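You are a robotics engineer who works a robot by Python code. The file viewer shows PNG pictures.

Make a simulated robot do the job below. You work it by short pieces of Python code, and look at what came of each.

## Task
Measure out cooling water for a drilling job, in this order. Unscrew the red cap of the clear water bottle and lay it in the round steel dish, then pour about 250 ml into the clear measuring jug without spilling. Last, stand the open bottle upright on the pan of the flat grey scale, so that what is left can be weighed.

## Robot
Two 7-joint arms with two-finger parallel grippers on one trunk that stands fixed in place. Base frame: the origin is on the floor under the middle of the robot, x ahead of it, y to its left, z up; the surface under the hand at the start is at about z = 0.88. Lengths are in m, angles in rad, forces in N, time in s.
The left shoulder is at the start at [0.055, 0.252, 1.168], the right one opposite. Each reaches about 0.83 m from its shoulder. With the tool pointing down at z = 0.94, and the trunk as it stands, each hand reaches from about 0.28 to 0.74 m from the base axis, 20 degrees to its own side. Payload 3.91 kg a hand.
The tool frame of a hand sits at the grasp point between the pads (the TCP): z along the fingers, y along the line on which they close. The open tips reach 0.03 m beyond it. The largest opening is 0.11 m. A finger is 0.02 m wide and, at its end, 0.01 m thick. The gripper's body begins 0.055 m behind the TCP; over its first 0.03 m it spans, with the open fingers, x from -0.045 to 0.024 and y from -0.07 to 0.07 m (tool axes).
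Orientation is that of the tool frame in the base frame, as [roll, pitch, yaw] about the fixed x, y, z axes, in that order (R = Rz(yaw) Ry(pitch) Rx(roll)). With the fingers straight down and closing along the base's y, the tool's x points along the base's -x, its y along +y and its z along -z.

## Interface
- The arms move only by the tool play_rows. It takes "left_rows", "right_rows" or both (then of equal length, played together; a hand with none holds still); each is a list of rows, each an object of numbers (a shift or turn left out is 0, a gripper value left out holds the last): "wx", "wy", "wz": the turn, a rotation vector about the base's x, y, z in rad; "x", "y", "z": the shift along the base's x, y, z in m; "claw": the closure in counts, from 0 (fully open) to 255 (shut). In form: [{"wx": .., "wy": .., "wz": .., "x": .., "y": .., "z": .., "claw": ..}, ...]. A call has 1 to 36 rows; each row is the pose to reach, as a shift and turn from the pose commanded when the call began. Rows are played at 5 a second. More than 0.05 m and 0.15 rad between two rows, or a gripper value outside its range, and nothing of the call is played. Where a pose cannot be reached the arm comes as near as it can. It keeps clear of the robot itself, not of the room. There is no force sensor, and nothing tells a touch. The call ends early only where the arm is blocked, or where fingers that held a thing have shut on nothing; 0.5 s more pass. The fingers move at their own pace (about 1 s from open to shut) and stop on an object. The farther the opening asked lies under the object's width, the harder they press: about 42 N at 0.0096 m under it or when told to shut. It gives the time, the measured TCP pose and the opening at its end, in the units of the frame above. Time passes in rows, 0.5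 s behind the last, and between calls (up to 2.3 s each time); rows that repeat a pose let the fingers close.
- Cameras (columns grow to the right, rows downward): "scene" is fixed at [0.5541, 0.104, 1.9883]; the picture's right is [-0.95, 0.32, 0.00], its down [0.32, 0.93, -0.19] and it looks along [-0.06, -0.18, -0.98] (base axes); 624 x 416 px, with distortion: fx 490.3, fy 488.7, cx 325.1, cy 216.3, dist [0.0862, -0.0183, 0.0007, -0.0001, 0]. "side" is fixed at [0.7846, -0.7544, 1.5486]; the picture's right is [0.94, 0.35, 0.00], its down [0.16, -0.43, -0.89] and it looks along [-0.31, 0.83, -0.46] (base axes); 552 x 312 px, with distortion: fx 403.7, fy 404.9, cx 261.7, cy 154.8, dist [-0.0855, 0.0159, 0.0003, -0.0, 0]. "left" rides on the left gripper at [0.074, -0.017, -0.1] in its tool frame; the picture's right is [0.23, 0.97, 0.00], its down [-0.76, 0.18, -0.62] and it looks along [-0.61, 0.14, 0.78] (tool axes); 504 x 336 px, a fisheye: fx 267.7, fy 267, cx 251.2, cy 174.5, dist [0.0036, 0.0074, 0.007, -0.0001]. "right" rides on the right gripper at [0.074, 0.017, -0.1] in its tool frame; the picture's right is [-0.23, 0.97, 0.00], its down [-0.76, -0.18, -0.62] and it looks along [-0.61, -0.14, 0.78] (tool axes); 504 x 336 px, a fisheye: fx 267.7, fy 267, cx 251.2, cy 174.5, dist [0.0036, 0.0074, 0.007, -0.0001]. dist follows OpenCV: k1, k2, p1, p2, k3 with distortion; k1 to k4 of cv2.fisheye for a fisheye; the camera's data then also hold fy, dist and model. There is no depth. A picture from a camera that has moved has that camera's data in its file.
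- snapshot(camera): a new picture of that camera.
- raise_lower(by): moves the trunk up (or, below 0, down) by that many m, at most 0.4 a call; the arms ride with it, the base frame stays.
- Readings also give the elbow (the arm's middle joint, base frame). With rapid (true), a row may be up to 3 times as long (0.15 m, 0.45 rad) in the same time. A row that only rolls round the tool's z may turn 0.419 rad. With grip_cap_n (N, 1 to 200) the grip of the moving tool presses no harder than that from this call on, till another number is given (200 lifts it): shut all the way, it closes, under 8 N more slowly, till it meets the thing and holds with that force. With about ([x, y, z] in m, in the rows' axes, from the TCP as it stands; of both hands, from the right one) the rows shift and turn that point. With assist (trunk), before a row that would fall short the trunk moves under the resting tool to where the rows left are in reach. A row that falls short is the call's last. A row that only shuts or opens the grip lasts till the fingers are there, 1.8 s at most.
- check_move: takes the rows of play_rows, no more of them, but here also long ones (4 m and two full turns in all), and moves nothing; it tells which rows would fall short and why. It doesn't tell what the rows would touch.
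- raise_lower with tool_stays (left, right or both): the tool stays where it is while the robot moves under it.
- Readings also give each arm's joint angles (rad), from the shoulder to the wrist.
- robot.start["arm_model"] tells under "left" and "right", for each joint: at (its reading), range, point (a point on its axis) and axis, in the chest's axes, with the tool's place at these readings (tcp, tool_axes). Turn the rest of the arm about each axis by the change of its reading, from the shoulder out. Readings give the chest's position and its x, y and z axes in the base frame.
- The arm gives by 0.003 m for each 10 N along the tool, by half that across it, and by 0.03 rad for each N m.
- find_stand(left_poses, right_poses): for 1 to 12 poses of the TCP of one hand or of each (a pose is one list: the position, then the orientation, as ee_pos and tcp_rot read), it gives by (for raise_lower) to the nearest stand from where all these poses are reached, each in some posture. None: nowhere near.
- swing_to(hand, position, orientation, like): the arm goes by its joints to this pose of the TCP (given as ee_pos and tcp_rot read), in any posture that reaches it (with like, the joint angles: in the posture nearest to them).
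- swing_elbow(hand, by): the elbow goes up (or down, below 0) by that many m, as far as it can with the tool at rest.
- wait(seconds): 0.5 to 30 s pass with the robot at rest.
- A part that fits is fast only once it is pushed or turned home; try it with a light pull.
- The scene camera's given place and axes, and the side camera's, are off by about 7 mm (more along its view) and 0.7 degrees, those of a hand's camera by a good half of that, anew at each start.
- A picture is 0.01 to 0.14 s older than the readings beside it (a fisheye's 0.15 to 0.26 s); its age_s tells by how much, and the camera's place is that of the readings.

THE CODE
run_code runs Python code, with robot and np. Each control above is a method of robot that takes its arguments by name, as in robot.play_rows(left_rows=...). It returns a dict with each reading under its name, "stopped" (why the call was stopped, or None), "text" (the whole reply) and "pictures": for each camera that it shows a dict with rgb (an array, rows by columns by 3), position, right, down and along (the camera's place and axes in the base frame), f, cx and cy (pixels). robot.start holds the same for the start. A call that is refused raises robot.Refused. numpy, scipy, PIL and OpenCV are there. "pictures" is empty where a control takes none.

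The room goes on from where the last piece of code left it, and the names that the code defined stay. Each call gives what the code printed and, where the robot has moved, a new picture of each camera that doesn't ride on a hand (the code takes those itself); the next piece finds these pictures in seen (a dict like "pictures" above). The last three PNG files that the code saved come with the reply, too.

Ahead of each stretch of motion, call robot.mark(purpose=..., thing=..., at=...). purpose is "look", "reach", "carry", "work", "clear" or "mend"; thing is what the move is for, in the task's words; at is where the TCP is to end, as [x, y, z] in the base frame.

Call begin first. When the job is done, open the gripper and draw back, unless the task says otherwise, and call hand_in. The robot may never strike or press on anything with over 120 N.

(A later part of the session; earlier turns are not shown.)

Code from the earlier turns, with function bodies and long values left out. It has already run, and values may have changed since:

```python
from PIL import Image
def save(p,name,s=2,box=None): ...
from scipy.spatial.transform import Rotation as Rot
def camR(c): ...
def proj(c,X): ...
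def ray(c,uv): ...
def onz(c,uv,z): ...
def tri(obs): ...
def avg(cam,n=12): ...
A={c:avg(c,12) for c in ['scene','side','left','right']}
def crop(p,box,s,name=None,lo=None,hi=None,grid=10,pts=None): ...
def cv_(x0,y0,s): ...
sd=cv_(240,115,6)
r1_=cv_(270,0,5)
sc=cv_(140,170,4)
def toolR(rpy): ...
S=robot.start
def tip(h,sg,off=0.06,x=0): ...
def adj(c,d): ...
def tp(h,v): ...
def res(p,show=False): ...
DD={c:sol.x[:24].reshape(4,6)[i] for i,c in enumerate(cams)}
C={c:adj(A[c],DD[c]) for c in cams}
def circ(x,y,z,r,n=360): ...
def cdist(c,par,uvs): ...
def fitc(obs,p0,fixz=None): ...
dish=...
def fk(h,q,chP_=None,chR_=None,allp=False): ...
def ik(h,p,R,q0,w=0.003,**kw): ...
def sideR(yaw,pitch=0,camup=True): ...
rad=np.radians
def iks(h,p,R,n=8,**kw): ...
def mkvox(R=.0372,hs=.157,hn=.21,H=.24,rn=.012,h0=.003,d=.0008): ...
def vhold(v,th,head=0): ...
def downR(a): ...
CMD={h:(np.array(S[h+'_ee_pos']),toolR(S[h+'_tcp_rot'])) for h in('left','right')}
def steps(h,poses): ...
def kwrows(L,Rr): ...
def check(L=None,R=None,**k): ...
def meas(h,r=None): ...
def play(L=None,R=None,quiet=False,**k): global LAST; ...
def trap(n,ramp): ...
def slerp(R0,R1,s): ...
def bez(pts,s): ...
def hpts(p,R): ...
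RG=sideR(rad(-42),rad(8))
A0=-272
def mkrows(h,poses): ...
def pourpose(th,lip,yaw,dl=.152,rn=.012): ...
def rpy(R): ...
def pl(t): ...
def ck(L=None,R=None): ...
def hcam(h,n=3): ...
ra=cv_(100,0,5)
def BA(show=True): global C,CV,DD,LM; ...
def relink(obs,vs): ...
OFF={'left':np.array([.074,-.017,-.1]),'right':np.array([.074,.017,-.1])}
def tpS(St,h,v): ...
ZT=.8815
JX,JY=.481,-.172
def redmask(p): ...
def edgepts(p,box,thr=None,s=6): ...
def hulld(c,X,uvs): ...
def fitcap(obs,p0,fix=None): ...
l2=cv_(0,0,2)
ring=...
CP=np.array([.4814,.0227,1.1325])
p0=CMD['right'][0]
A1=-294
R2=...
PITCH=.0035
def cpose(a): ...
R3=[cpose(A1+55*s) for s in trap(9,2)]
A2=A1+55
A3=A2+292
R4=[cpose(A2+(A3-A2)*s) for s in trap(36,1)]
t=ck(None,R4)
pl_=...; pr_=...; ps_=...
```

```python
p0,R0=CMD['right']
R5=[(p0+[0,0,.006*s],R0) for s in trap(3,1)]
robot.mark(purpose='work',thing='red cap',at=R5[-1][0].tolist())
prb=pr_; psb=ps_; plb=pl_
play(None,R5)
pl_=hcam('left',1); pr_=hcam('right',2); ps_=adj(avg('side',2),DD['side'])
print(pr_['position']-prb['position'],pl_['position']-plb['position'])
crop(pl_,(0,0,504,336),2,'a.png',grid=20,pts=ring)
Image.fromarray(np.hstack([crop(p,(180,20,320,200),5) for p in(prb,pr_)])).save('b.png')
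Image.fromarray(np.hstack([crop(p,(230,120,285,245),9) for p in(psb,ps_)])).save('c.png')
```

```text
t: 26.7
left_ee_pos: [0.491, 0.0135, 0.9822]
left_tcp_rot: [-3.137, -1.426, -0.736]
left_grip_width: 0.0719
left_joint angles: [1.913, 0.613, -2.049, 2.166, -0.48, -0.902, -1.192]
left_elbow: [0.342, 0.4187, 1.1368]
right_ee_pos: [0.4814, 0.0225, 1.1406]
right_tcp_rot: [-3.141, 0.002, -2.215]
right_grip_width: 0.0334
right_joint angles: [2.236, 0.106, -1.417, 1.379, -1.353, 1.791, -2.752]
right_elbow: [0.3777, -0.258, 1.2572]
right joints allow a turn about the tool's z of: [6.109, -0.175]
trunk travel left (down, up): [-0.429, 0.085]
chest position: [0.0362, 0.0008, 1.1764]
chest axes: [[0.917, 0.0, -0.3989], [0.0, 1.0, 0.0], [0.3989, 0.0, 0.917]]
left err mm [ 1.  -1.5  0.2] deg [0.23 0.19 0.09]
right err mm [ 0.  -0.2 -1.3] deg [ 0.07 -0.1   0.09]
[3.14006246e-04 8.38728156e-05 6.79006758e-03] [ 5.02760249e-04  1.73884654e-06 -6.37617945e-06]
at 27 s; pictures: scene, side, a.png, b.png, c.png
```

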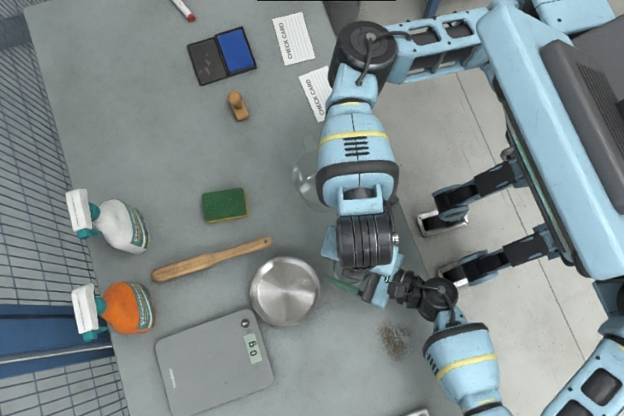

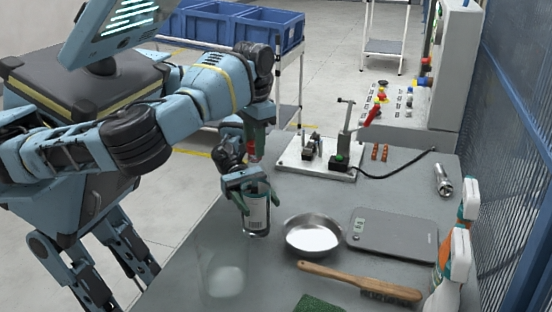

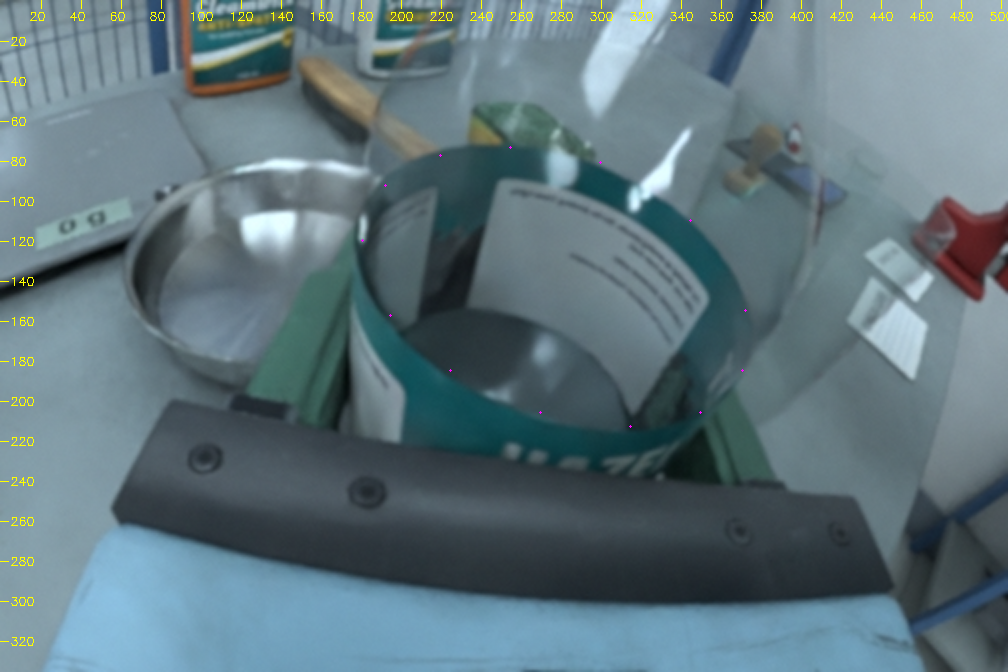

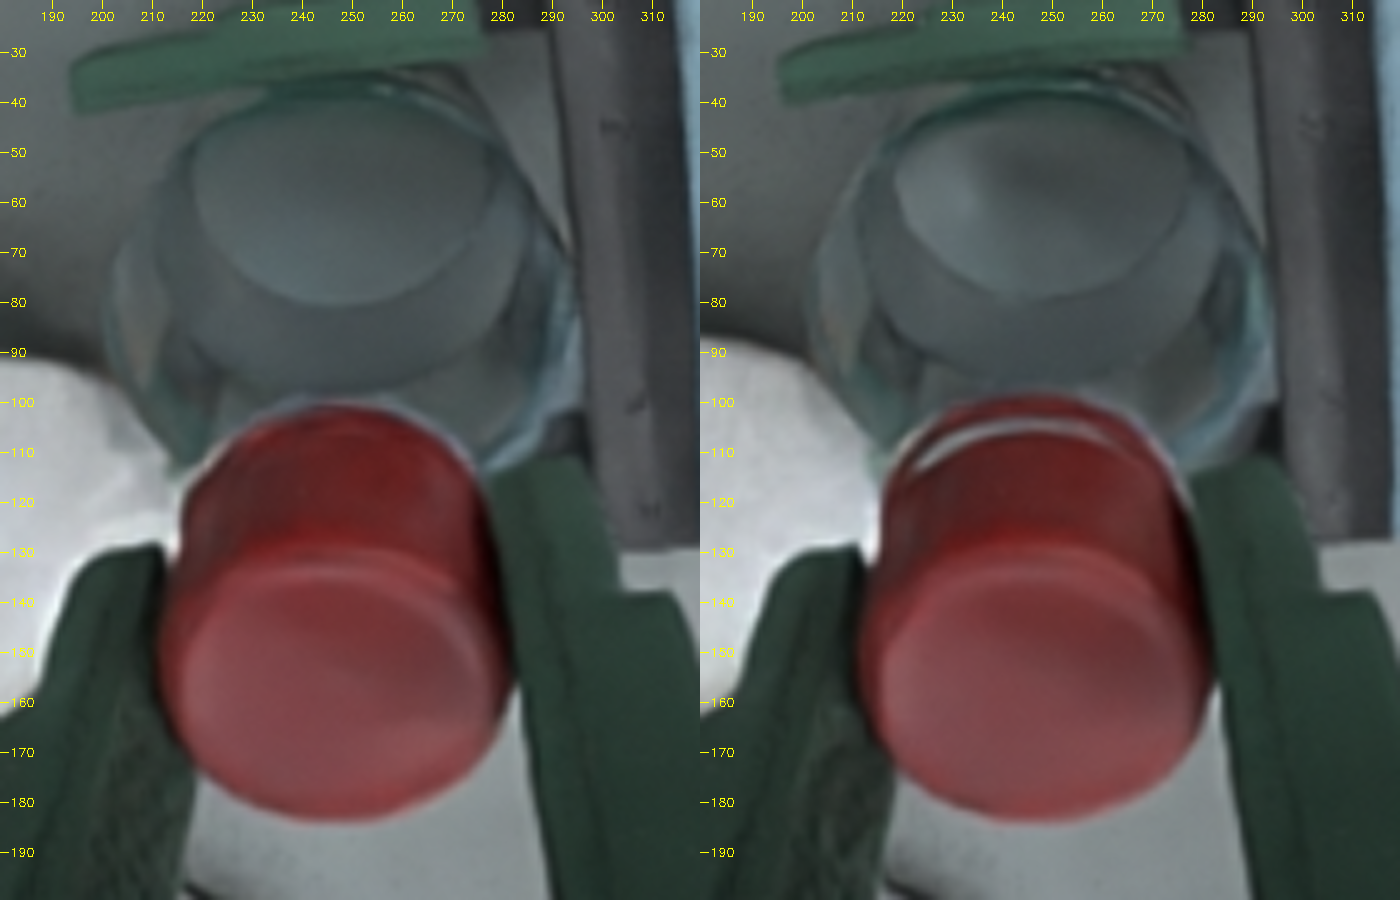

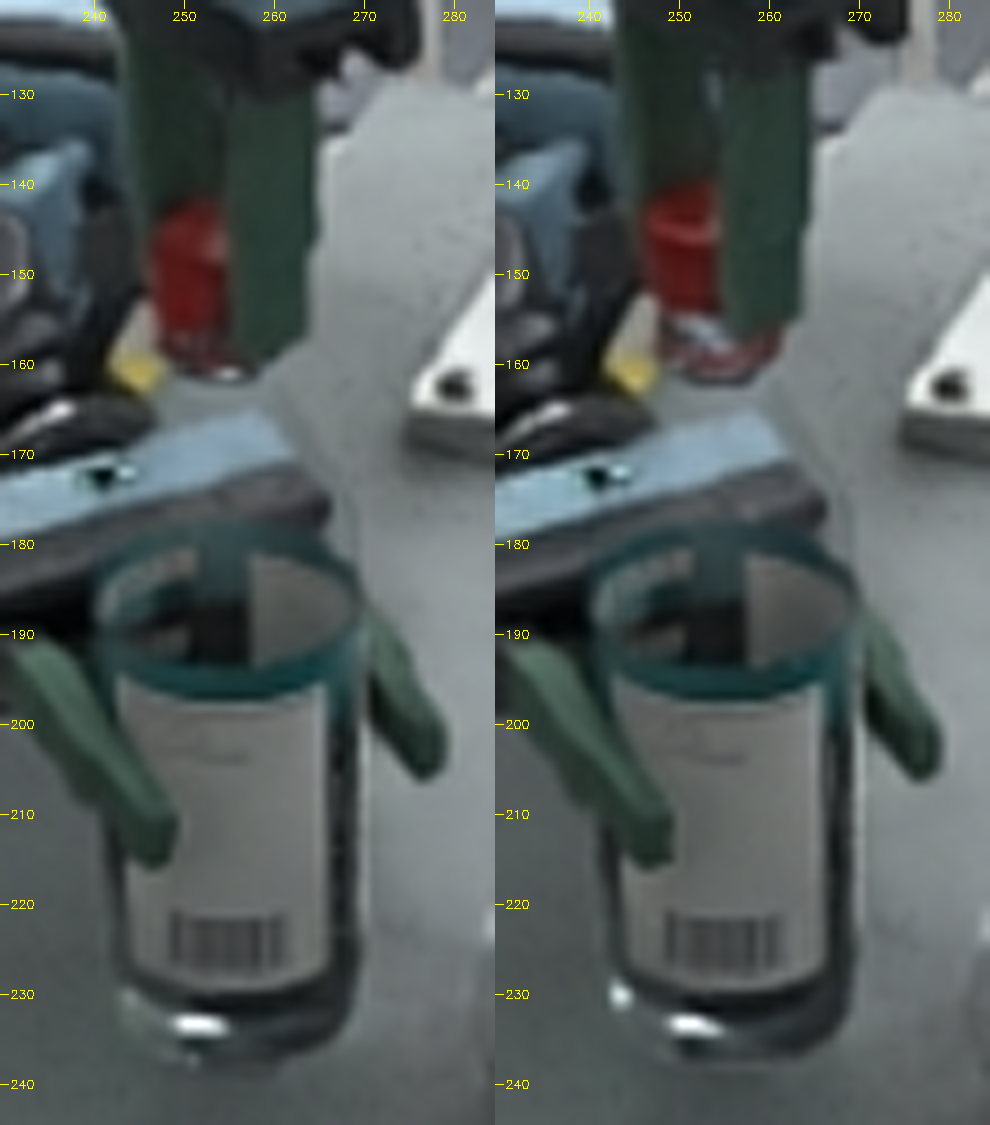

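```python
print('floor',fitc([(CV['r1'],[ra(*p) for p in[(140,335),(522,350),(365,538),(200,472),(480,470),(200,200)]]),(C['scene'],[sc(*p) for p in[(468,490),(704,487)]]),(C['right'],[r1_(*p) for p in[(335,693),(262,672),(400,682)]]),(C['side'],[sd(*p) for p in[(480,660),(560,705),(300,700)]])],[.63,.02,.885,.06]))
print('dishrim',fitc(relink(dish,['side','scene'])+[(CV['r1'],[ra(*p) for p in[(73,360),(543,380),(310,606),(290,133)]])],[.63,.02,.92,.075]))
pm,Rm=meas('right'); tc=pr_['position']-DD['right'][:3]@camR(pr_)-Rm@OFF['right']; print(tc)
rc=cv_(180-140,20,5)
top=fitc([(pr_,[rc(*p) for p in[(857,655),(1213,645),(1035,824),(920,785),(1150,787),(1035,545)]])],[tc[0],tc[1],tc[2]-.008,.0167],fixz=tc[2]-.008); print(top)
for dz in(.027,.029,.031,.033): print(dz,cdist(pr_,[top[0][0],top[0][1],tc[2]-dz,top[0][3]],[rc(1035,432)]))
def arcpath(pts_fn,n,ramp,M=400):
    ss=np.linspace(0,1,M); Q=np.array([pts_fn(s) for s in ss]); d=np.r_[0,np.cumsum(np.linalg.norm(np.diff(Q,axis=0),axis=1))]
    u=trap(n,ramp); return [pts_fn(np.interp(x*d[-1],d,ss)) for x in u],u
p0,R0=CMD['right']; DP=np.array([.627,.005,.915]); AD=25
def f(s):
    if s<.1: return p0+[0,0,.018*s/.1]
    return bez([p0+[0,0,.018],p0+[0,0,.06],[.58,0,1.2],[DP[0],DP[1],1.1],[DP[0],DP[1],.975]],(s-.1)/.9)
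Q,u=arcpath(f,22,6)
R6=[(q_,downR(rad(A3+(AD-A3)*np.clip((x-.08)/.85,0,1)))) for q_,x in zip(Q,u)]
W=np.array([.465,.085,.997]); pL=CMD['left'][0]
L6=[(pL,RG)]*5+[(bez([pL,pL+[0,0,.018],W+[0,-.02,0],W],s),RG) for s in trap(12,4)]+[(W,RG)]*5
for l,r in zip(L6,R6): print(l[0].round(3),r[0].round(3))
check(L6+[(W,RG)]*2,R6+[(DP+[0,0,.03],downR(rad(AD))),(DP,downR(rad(AD)))])
```

```text
floor (array([0.6318, 0.0182, 0.8891, 0.0645]), array([ 0.8, -0.1, -0.4,  1.5,  0.3,  0.2, -0.3, -0.3, -0.5, -1. , -1. ,
       -0.5, -0.2,  0.5]))
dishrim (array([0.6321, 0.0193, 0.9162, 0.0756]), array([ 0.5,  1. , -0.6, -0.2, -0.8, -0. ,  0.1, -0.4,  0.2, -0. ,  0.5,
        0.2, -0.1, -0.6]))
[0.48130702 0.02408945 1.14296424]
(array([0.4809, 0.0236, 1.135 , 0.0165]), array([-1.2, -1.4,  0.2,  0.5,  0.8,  1.6, -0. ]))
0.027 [-3.002946037686733]
0.029 [-1.3698171124213647]
0.031 [0.2198841194171879]
0.033 [1.7677208421933834]
[0.49  0.015 0.982] [0.481 0.023 1.145]
[0.49  0.015 0.982] [0.481 0.023 1.15 ]
[0.49  0.015 0.982] [0.481 0.023 1.159]
[0.49  0.015 0.982] [0.484 0.022 1.17 ]
[0.49  0.015 0.982] [0.494 0.02  1.179]
[0.49  0.015 0.983] [0.511 0.017 1.183]
[0.49  0.016 0.986] [0.53  0.013 1.179]
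[0.488 0.018 0.989] [0.548 0.011 1.171]
[0.486 0.023 0.992] [0.564 0.009 1.159]
[0.482 0.032 0.995] [0.578 0.007 1.145]
[0.478 0.043 0.996] [0.589 0.006 1.128]
[0.473 0.054 0.997] [0.599 0.005 1.111]
[0.469 0.066 0.997] [0.607 0.005 1.093]
[0.467 0.074 0.997] [0.614 0.005 1.074]
[0.465 0.08  0.997] [0.619 0.005 1.054]
[0.465 0.083 0.997] [0.623 0.005 1.035]
[0.465 0.085 0.997] [0.625 0.005 1.018]
[0.465 0.085 0.997] [0.626 0.005 1.004]
[0.465 0.085 0.997] [0.627 0.005 0.992]
[0.465 0.085 0.997] [0.627 0.005 0.984]
[0.465 0.085 0.997] [0.627 0.005 0.978]
[0.465 0.085 0.997] [0.627 0.005 0.975]
L 24 (np.float64(0.0125), 0.0)
R 24 (np.float64(0.03), 0.0359)
every row is in reach
at 27 s; pictures: scene, side
```

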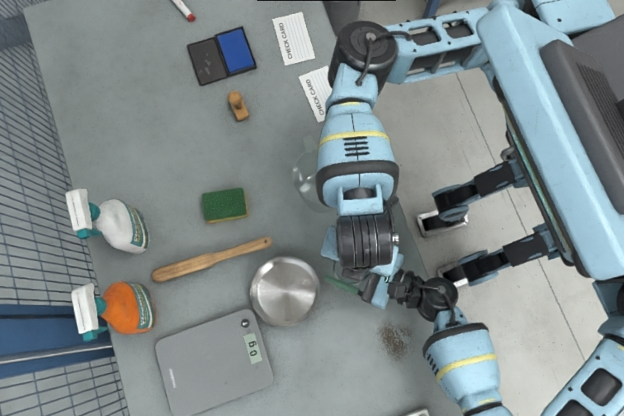

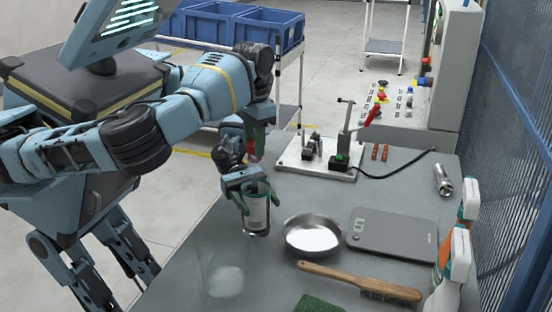

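```python
robot.mark(purpose='carry',thing='red cap',at=DP.tolist())
play(L6,R6)
pl_=hcam('left',2); pr_=hcam('right',3); ps_=adj(avg('side',2),DD['side'])
ov=np.vstack([circ(.632,.0193,.9162,.0756,60),circ(.632,.0193,.884,.062,60),[[.632,.0193,.884]]])
crop(pl_,(0,0,504,336),2,'a.png',grid=20,pts=np.vstack([ring,proj(pl_,ov)]))
crop(pr_,(80,0,420,260),4,'b.png',grid=20,pts=proj(pr_,ov))
crop(ps_,(180,110,380,300),5,'c.png')
```

```text
t: 31.3
left_ee_pos: [0.4647, 0.0844, 0.9973]
left_tcp_rot: [-3.141, -1.431, -0.733]
left_grip_width: 0.0719
left_joint angles: [1.953, 0.874, -2.098, 2.327, -0.581, -0.812, -1.183]
left_elbow: [0.2865, 0.4909, 1.1441]
right_ee_pos: [0.6273, 0.0054, 0.9741]
right_tcp_rot: [3.14, 0.004, -2.705]
right_grip_width: 0.0334
right_joint angles: [1.979, -0.115, -1.585, 0.639, -1.56, 1.555, -2.824]
right_elbow: [0.3834, -0.183, 1.1677]
left joints allow a turn about the tool's z of: [2.094, -6.283]
right joints allow a turn about the tool's z of: [5.76, -0.175]
trunk travel left (down, up): [-0.429, 0.085]
chest position: [0.0366, 0.0008, 1.1765]
chest axes: [[0.9169, 0.0, -0.3991], [0.0, 1.0, 0.0], [0.3991, 0.0, 0.9169]]
left err mm [-0.3 -0.6  0.3] deg [0.01 0.   0.04]
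right err mm [ 0.3  0.4 -0.9] deg [ 0.18 -0.17  0.02]
at 31 s; pictures: scene, side, a.png, b.png, c.png
```

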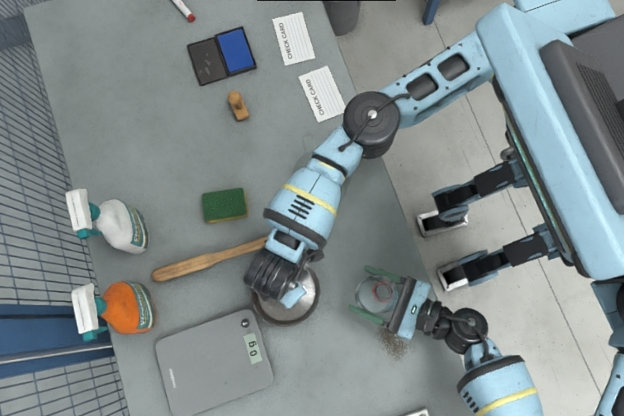

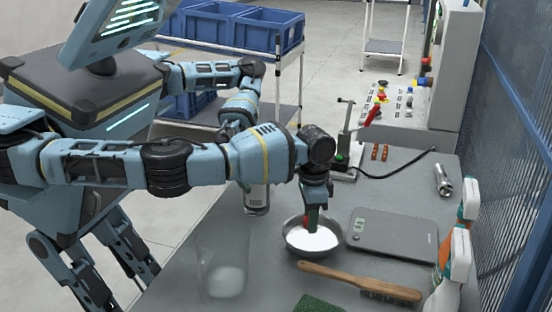

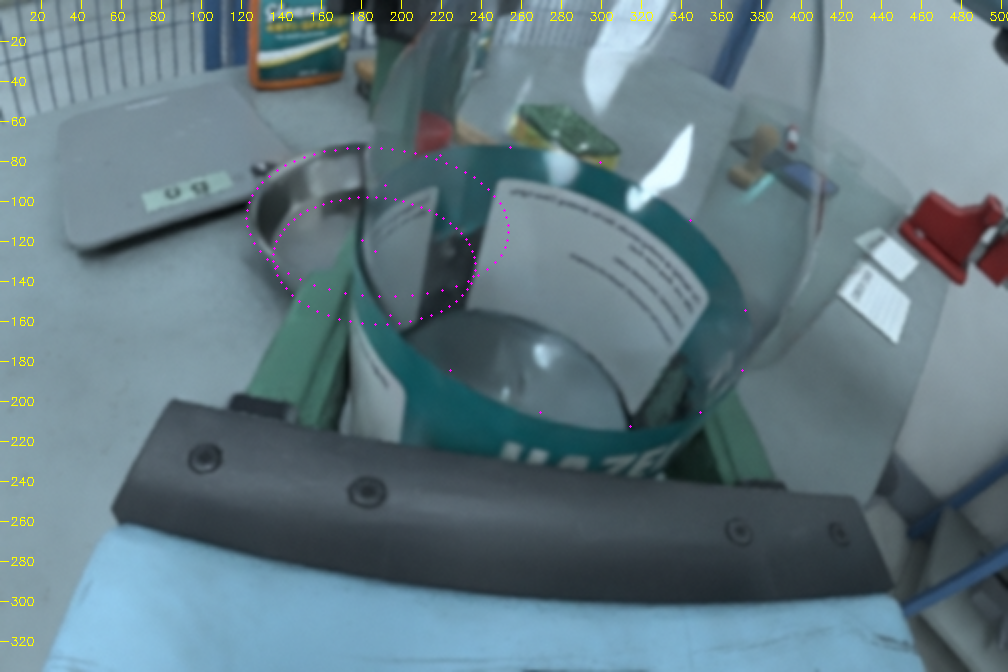

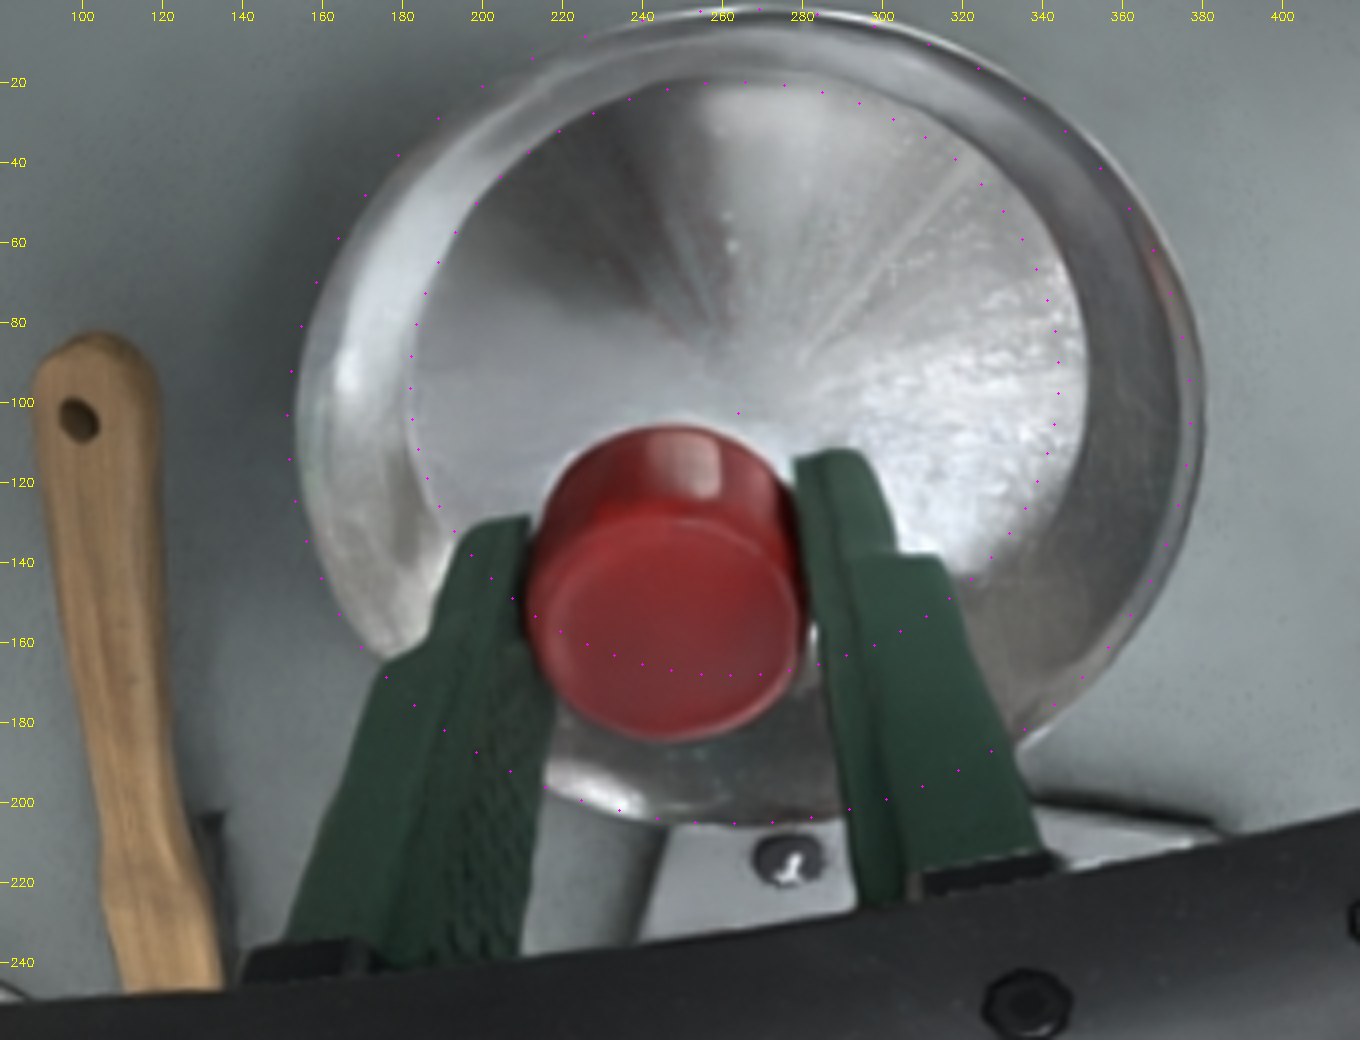

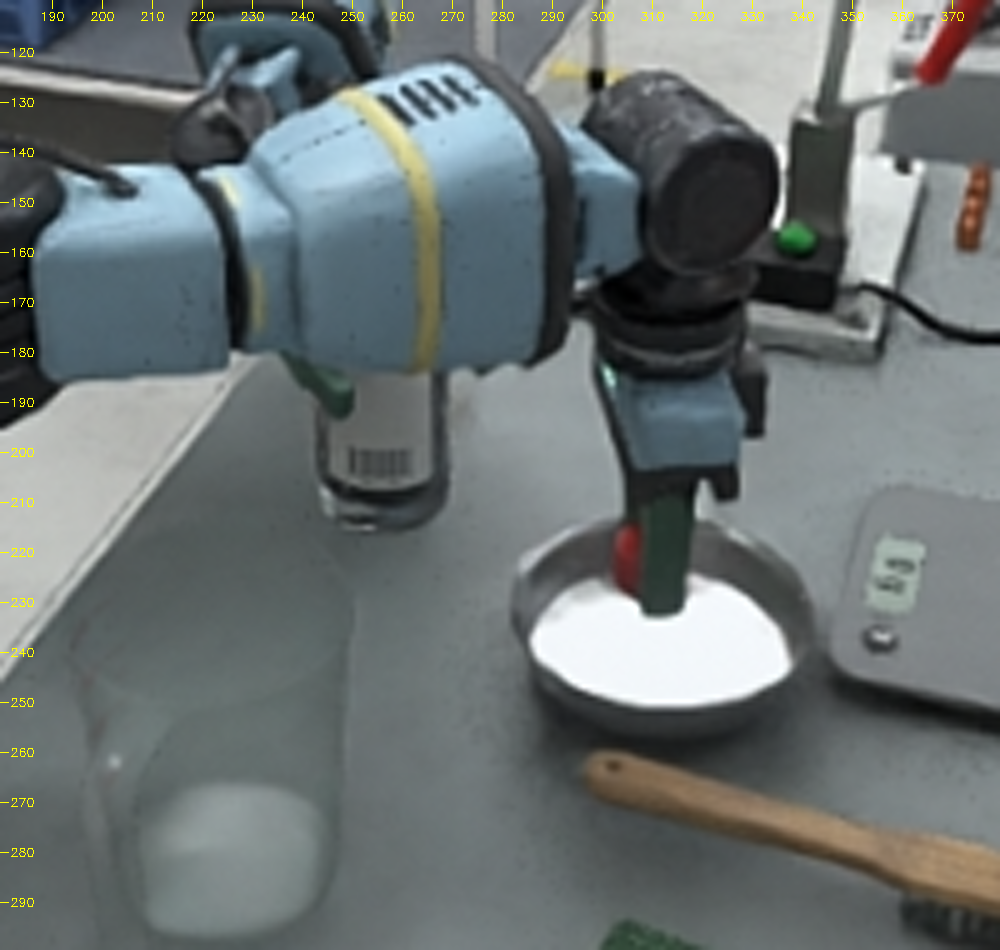

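```python
rd=cv_(80,0,4)
fl=fitc([(pr_,[rd(*p) for p in[(1088,380),(1070,260),(1000,165),(860,88),(740,75),(600,108),(480,200),(415,330),(1040,520)]]),(pl_,[l2(*p) for p in[(355,189),(310,203),(278,228)]]),(CV['r1'],[ra(*p) for p in[(140,335),(522,350),(365,538),(480,470),(200,200)]]),(C['right'],[r1_(*p) for p in[(335,693),(262,672),(400,682)]]),(C['side'],[sd(*p) for p in[(480,660),(560,705),(300,700)]])],[.63,.02,.885,.06]); print(fl)
V2={'right':pr_,'left':pl_}
zf=float(np.clip(fl[0][2]-.002,.883,.886)); DP[2]=zf+.0307; print(DP)
p0,R0=CMD['right']
R7=[(p0+(DP-p0)*s,R0) for s in [.1,.28,.5,.7,.85,.94,.98,1]]
play(None,R7)
pl_=hcam('left',1); pr_=hcam('right',3); ps_=adj(avg('side',2),DD['side'])
crop(pr_,(80,0,420,260),4,'b.png',grid=20)
crop(ps_,(180,130,380,300),6,'c.png')
print(pr_['position']-V2['right']['position'],DP-p0)
```

```text
(array([0.6315, 0.0214, 0.8885, 0.0641]), array([-0.3, -2.3, -1.6, -0.3,  0.5,  0.7,  1. ,  0.9,  2.4, -1.4,  0.5,
        1. , -0.5,  0.4,  0.8,  1.7, -2. , -1.1, -2.2, -1.1, -0. ,  0.1,
        0.6]))
[0.627  0.005  0.9167]
t: 33.1
left_ee_pos: [0.4635, 0.0856, 0.9974]
left_tcp_rot: [-3.137, -1.43, -0.735]
left_grip_width: 0.0719
left_joint angles: [1.951, 0.874, -2.098, 2.325, -0.583, -0.812, -1.182]
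left_elbow: [0.2865, 0.4909, 1.1441]
right_ee_pos: [0.6285, 0.0047, 0.9238]
right_tcp_rot: [3.141, 0.004, -2.707]
right_grip_width: 0.0334
right_joint angles: [1.897, -0.133, -1.614, 0.599, -1.59, 1.48, -2.843]
right_elbow: [0.3823, -0.1781, 1.1434]
right joints allow a turn about the tool's z of: [5.76, -0.175]
trunk travel left (down, up): [-0.429, 0.085]
chest position: [0.0365, 0.0006, 1.1769]
chest axes: [[0.9175, 0.0, -0.3978], [0.0, 1.0, 0.0], [0.3978, 0.0, 0.9175]]
left err mm [-1.5  0.6  0.4] deg [0.07 0.03 0.15]
right err mm [ 1.5 -0.3  7.1] deg [ 0.13 -0.19 -0.1 ]
[-0.00018913 -0.0007202  -0.05070577] [ 0.      0.     -0.0583]
at 33 s; pictures: scene, side, b.png, c.png
```

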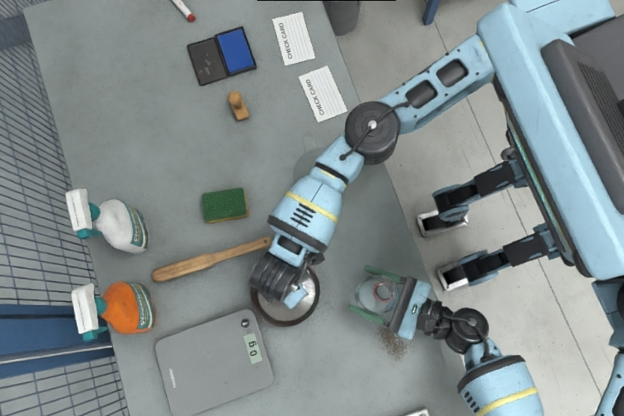

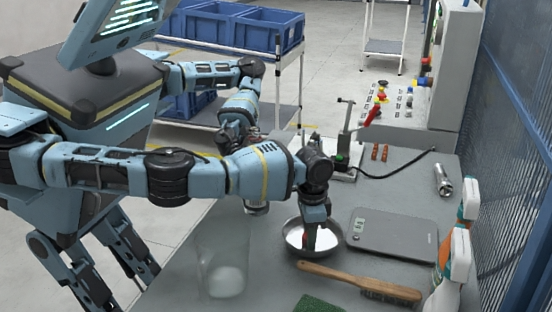

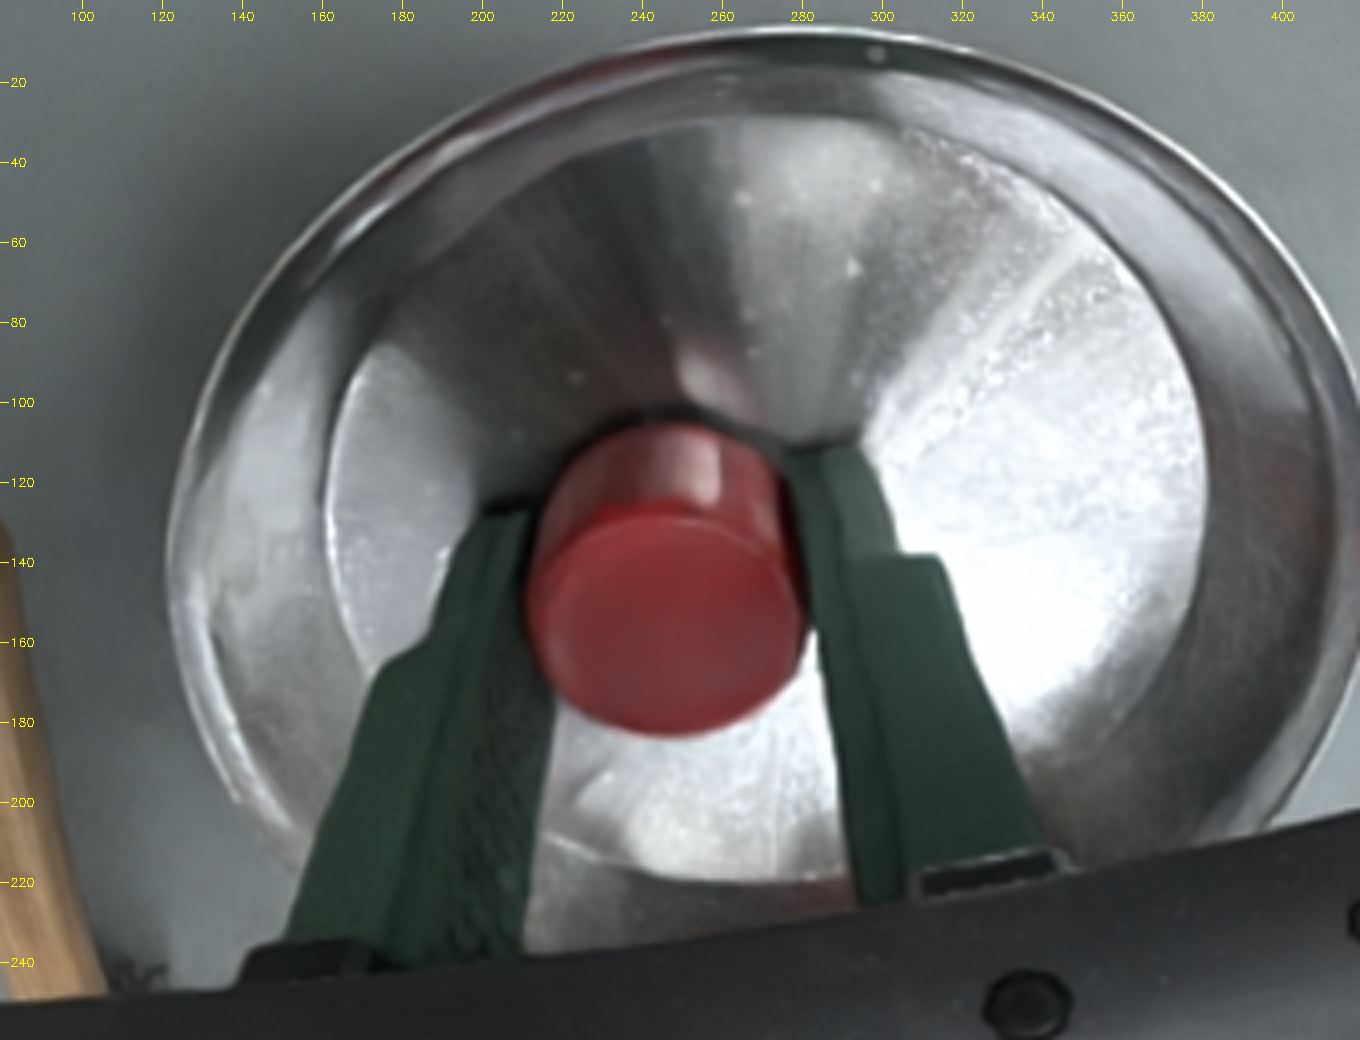

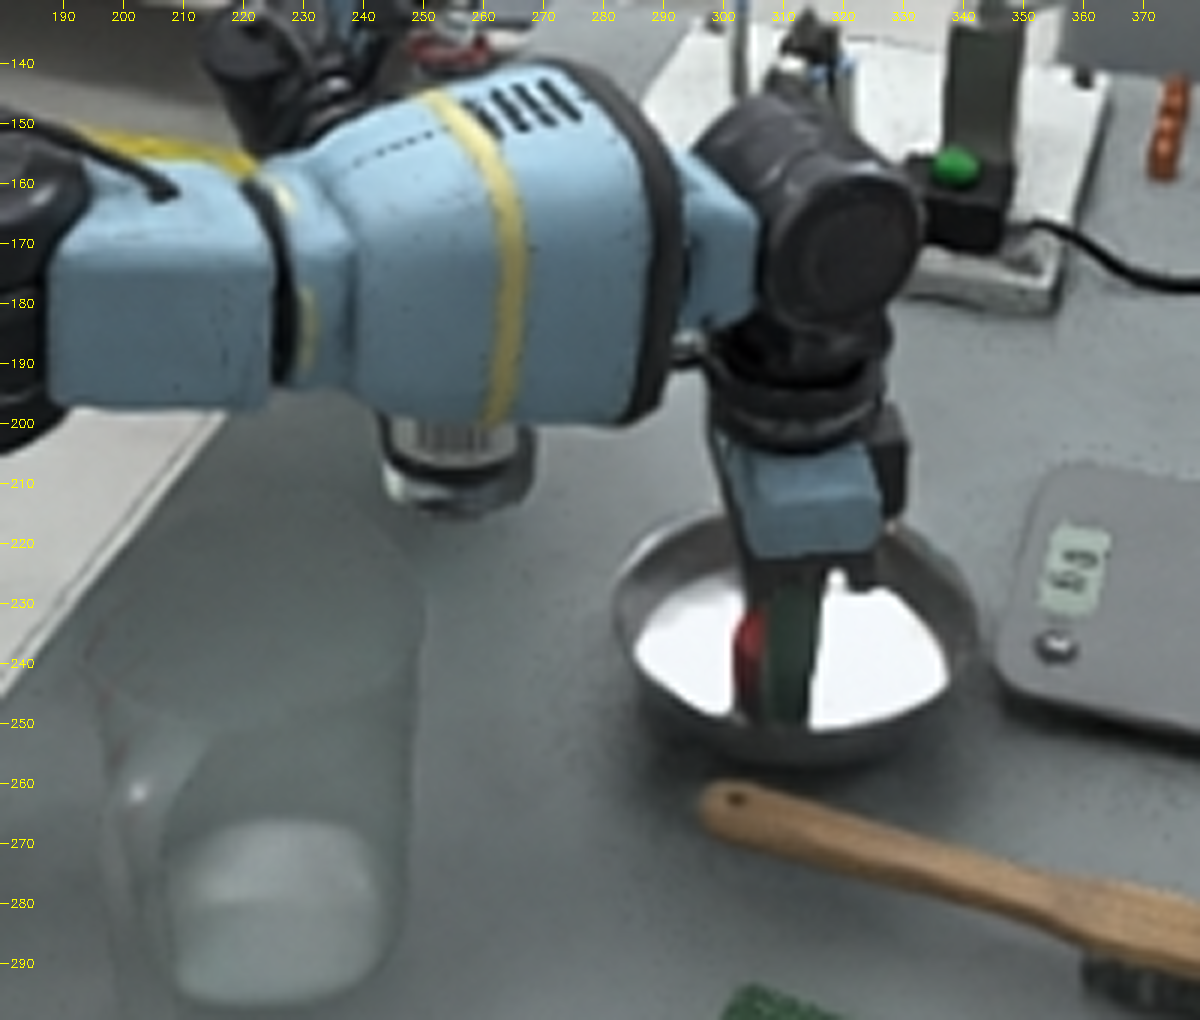

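```python
pc_=adj(avg('scene',4),DD['scene']); ps_=adj(avg('side',5),DD['side'])
mx,my=.4555,.094
ov=np.vstack([circ(mx,my,1.1385,.0135,24),circ(mx,my,1.116,.0167,24)])
crop(ps_,(230,110,285,160),18,'a.png',pts=proj(ps_,ov),grid=5)
crop(pc_,(345,255,425,335),12,'b.png',pts=proj(pc_,ov),grid=5)
```

```text
at 33 s; pictures: a.png, b.png
```

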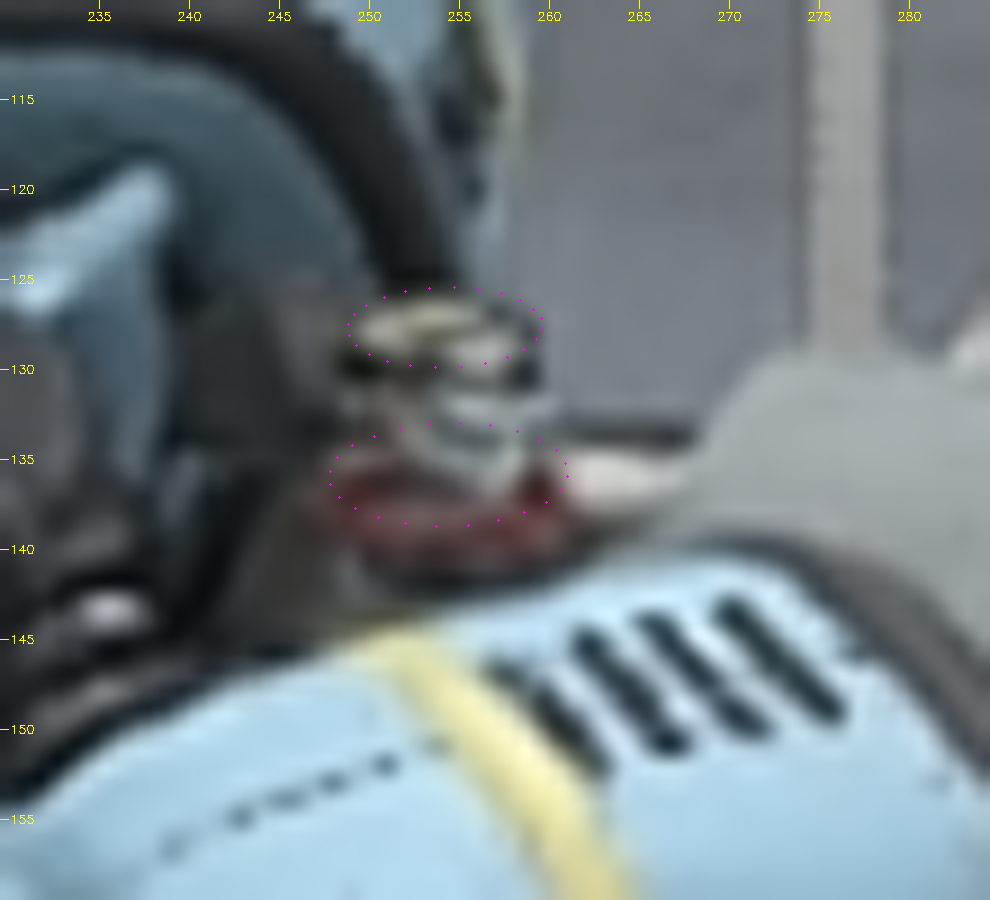

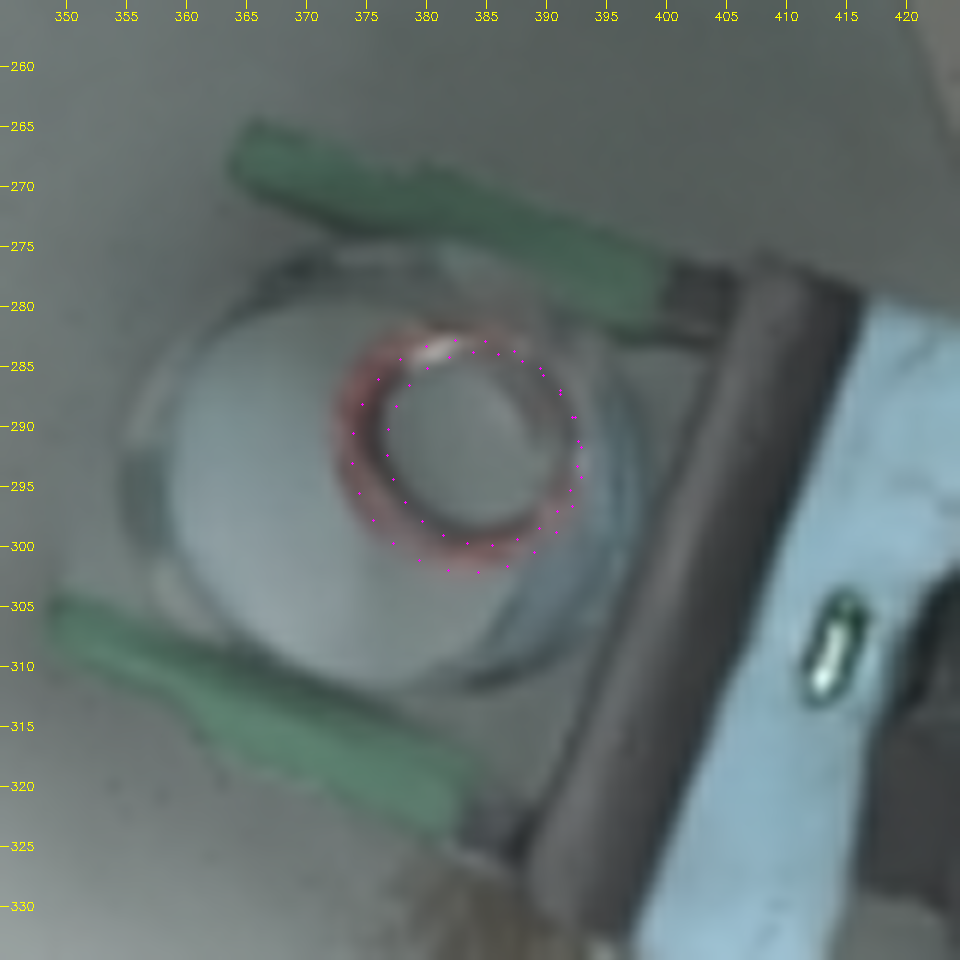

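```python
def viewpose(az,dist,zc,beta):
    a=rad(az-180); Rv=Rot.from_euler('z',a).as_matrix()@Rot.from_euler('y',-rad(beta)).as_matrix()@downR(0)
    cam=np.array([JX+dist*np.cos(rad(az)),JY+dist*np.sin(rad(az)),zc])
    return cam-Rv@np.array([.074,0,-.1]),Rv
def campred(h,p,R):
    c=dict(A[h]); Rs=toolR(S[h+'_tcp_rot']); c['position']=p+R@OFF[h]; c['right'],c['down'],c['along']=camR(A[h])@Rs@R.T; return adj(c,DD[h])
p0,R0=CMD['right']; p1=p0+[0,0,.0075]
for az,dist,zc,beta in((220,.23,1.08,38),(212,.23,1.07,40),(212,.23,1.05,44)):
    VP,RV=viewpose(az,dist,zc,beta); c=campred('right',VP,RV); u_=np.array([np.cos(rad(az)),np.sin(rad(az)),0])
    print(VP.round(3),proj(c,[np.array([JX,JY,.882])+.05*u_,[JX-.052,JY,.917],[JX,JY,1.023],np.array([JX,JY,1.055])-.02*u_]).round(0).tolist())
    hp=hpts(VP,RV); rimp=circ(JX,JY,1.023,.06); print('clear',np.linalg.norm(hp[:,None]-rimp,axis=2).min().round(3),np.hypot(hp[:,0]-JX,hp[:,1]-JY).min().round(3))
    q,e=ik('right',VP,RV,np.array([1.9,.9,-1.6,2.2,-1.5,1.3,-2.7])); print(q.round(2),round(e,4),fk('right',q,allp=True)[2][[3,5]].round(3))
    Q,u=arcpath(lambda s:bez([p1,p1+[0,0,.2],[.56,-.07,1.16],[.42,-.23,1.16],VP+[0,0,.06],VP],s),27,6)
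    R8=[(p1,R0),(p1,R0,128)]+[(q_,slerp(R0,RV,np.clip((x-.15)/.85,0,1)),int(128*(1-np.clip((x-.15)/.4,0,1)))) for q_,x in zip(Q,u)]
    print('path clear',min(np.linalg.norm(hpts(*t[:2])[:,None]-rimp,axis=2).min() for t in R8).round(3),steps('right',R8),ck(None,R8))
```

```text
[ 0.397 -0.243  1.047] [[237.0, 15.0], [281.0, 40.0], [268.0, 173.0], [276.0, 211.0]]
clear 0.05 0.109
[ 1.99  1.4  -1.46  2.49 -1.75  1.03 -2.68] 0.0 [[ 0.139 -0.575  1.173]
 [ 0.307 -0.318  1.196]]
path clear 0.05 (np.float64(0.0247), 0.0398) every row is in reach
[ 0.389 -0.23   1.041] [[236.0, 12.0], [274.0, 37.0], [268.0, 175.0], [276.0, 213.0]]
clear 0.048 0.108
[ 1.97  1.35 -1.46  2.51 -1.9   1.07 -2.45] 0.0178 [[ 0.158 -0.57   1.17 ]
 [ 0.305 -0.299  1.19 ]]
path clear 0.048 (np.float64(0.0246), 0.0397) right hand would fall short: row 25, 26, 27, 28, 29 (row 25: joint 4 at its end (1 is at the shoulder); short by 0.006 m and 0.017 rad; the last pose 
[ 0.39  -0.229  1.029] [[233.0, 9.0], [274.0, 37.0], [269.0, 179.0], [276.0, 215.0]]
clear 0.048 0.105
[ 1.91  1.37 -1.5   2.51 -2.01  0.96 -2.44] 0.0238 [[ 0.148 -0.573  1.164]
 [ 0.304 -0.306  1.169]]
path clear 0.044 (np.float64(0.0248), 0.0435) right hand would fall short: row 25, 26, 27, 28, 29 (row 25: joint 4 at its end (1 is at the shoulder); short by 0.019 m and 0.035 rad; the last pose
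at 33 s; pictures: scene, side
```

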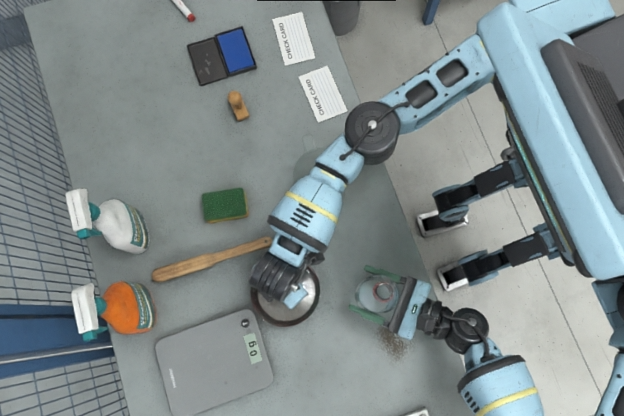

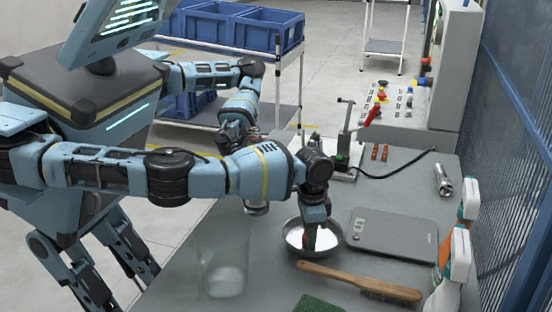

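```python
VP,RV=viewpose(220,.225,1.075,37)
Q,u=arcpath(lambda s:bez([p1,p1+[0,0,.2],[.56,-.07,1.16],[.42,-.23,1.16],VP+[0,0,.06],VP],s),25,6)
R8=[(p1,R0),(p1,R0,128)]+[(q_,slerp(R0,RV,np.clip((x-.15)/.85,0,1)),int(128*(1-np.clip((x-.15)/.4,0,1)))) for q_,x in zip(Q,u)]
t=ck(None,R8); print(t)
if t.startswith('every'):
    robot.mark(purpose='clear',thing='red cap',at=VP.tolist())
    play(None,R8)
    E0={'right':hcam('right',6),'side':adj(avg('side',3),DD['side'])}
    ov=np.vstack([circ(JX,JY,1.023,.059,40),circ(JX,JY,ZT,.049,40)])
    im=crop(E0['right'],(130,0,400,240),5,None,pts=proj(E0['right'],ov)); Image.fromarray(im).save('a.png')
    crop(E0['side'],(180,110,380,312),5,'b.png')
```

```text
every row is in reach
t: 39.1
left_ee_pos: [0.467, 0.0852, 0.9964]
left_tcp_rot: [-3.14, -1.432, -0.732]
left_grip_width: 0.0719
left_joint angles: [1.953, 0.874, -2.098, 2.327, -0.581, -0.812, -1.183]
left_elbow: [0.2865, 0.4909, 1.1441]
right_ee_pos: [0.4012, -0.2402, 1.0391]
right_tcp_rot: [3.139, 0.647, -2.448]
right_grip_width: 0.1102
right_joint angles: [1.908, 1.381, -1.403, 2.482, -1.78, 1.049, -2.67]
right_elbow: [0.1457, -0.5706, 1.1671]
right joints allow a turn about the tool's z of: [5.585, -0.349]
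trunk travel left (down, up): [-0.429, 0.085]
chest position: [0.0377, -0.0006, 1.1765]
chest axes: [[0.9168, 0.0, -0.3993], [0.0, 1.0, 0.0], [0.3993, 0.0, 0.9168]]
left err mm [ 2.   0.2 -0.6] deg [-0.02 -0.04  0.15]
right err mm [ 1.2 -0.2 -0.6] deg [ 0.14  0.02 -0.17]
at 39 s; pictures: scene, side, a.png, b.png
```

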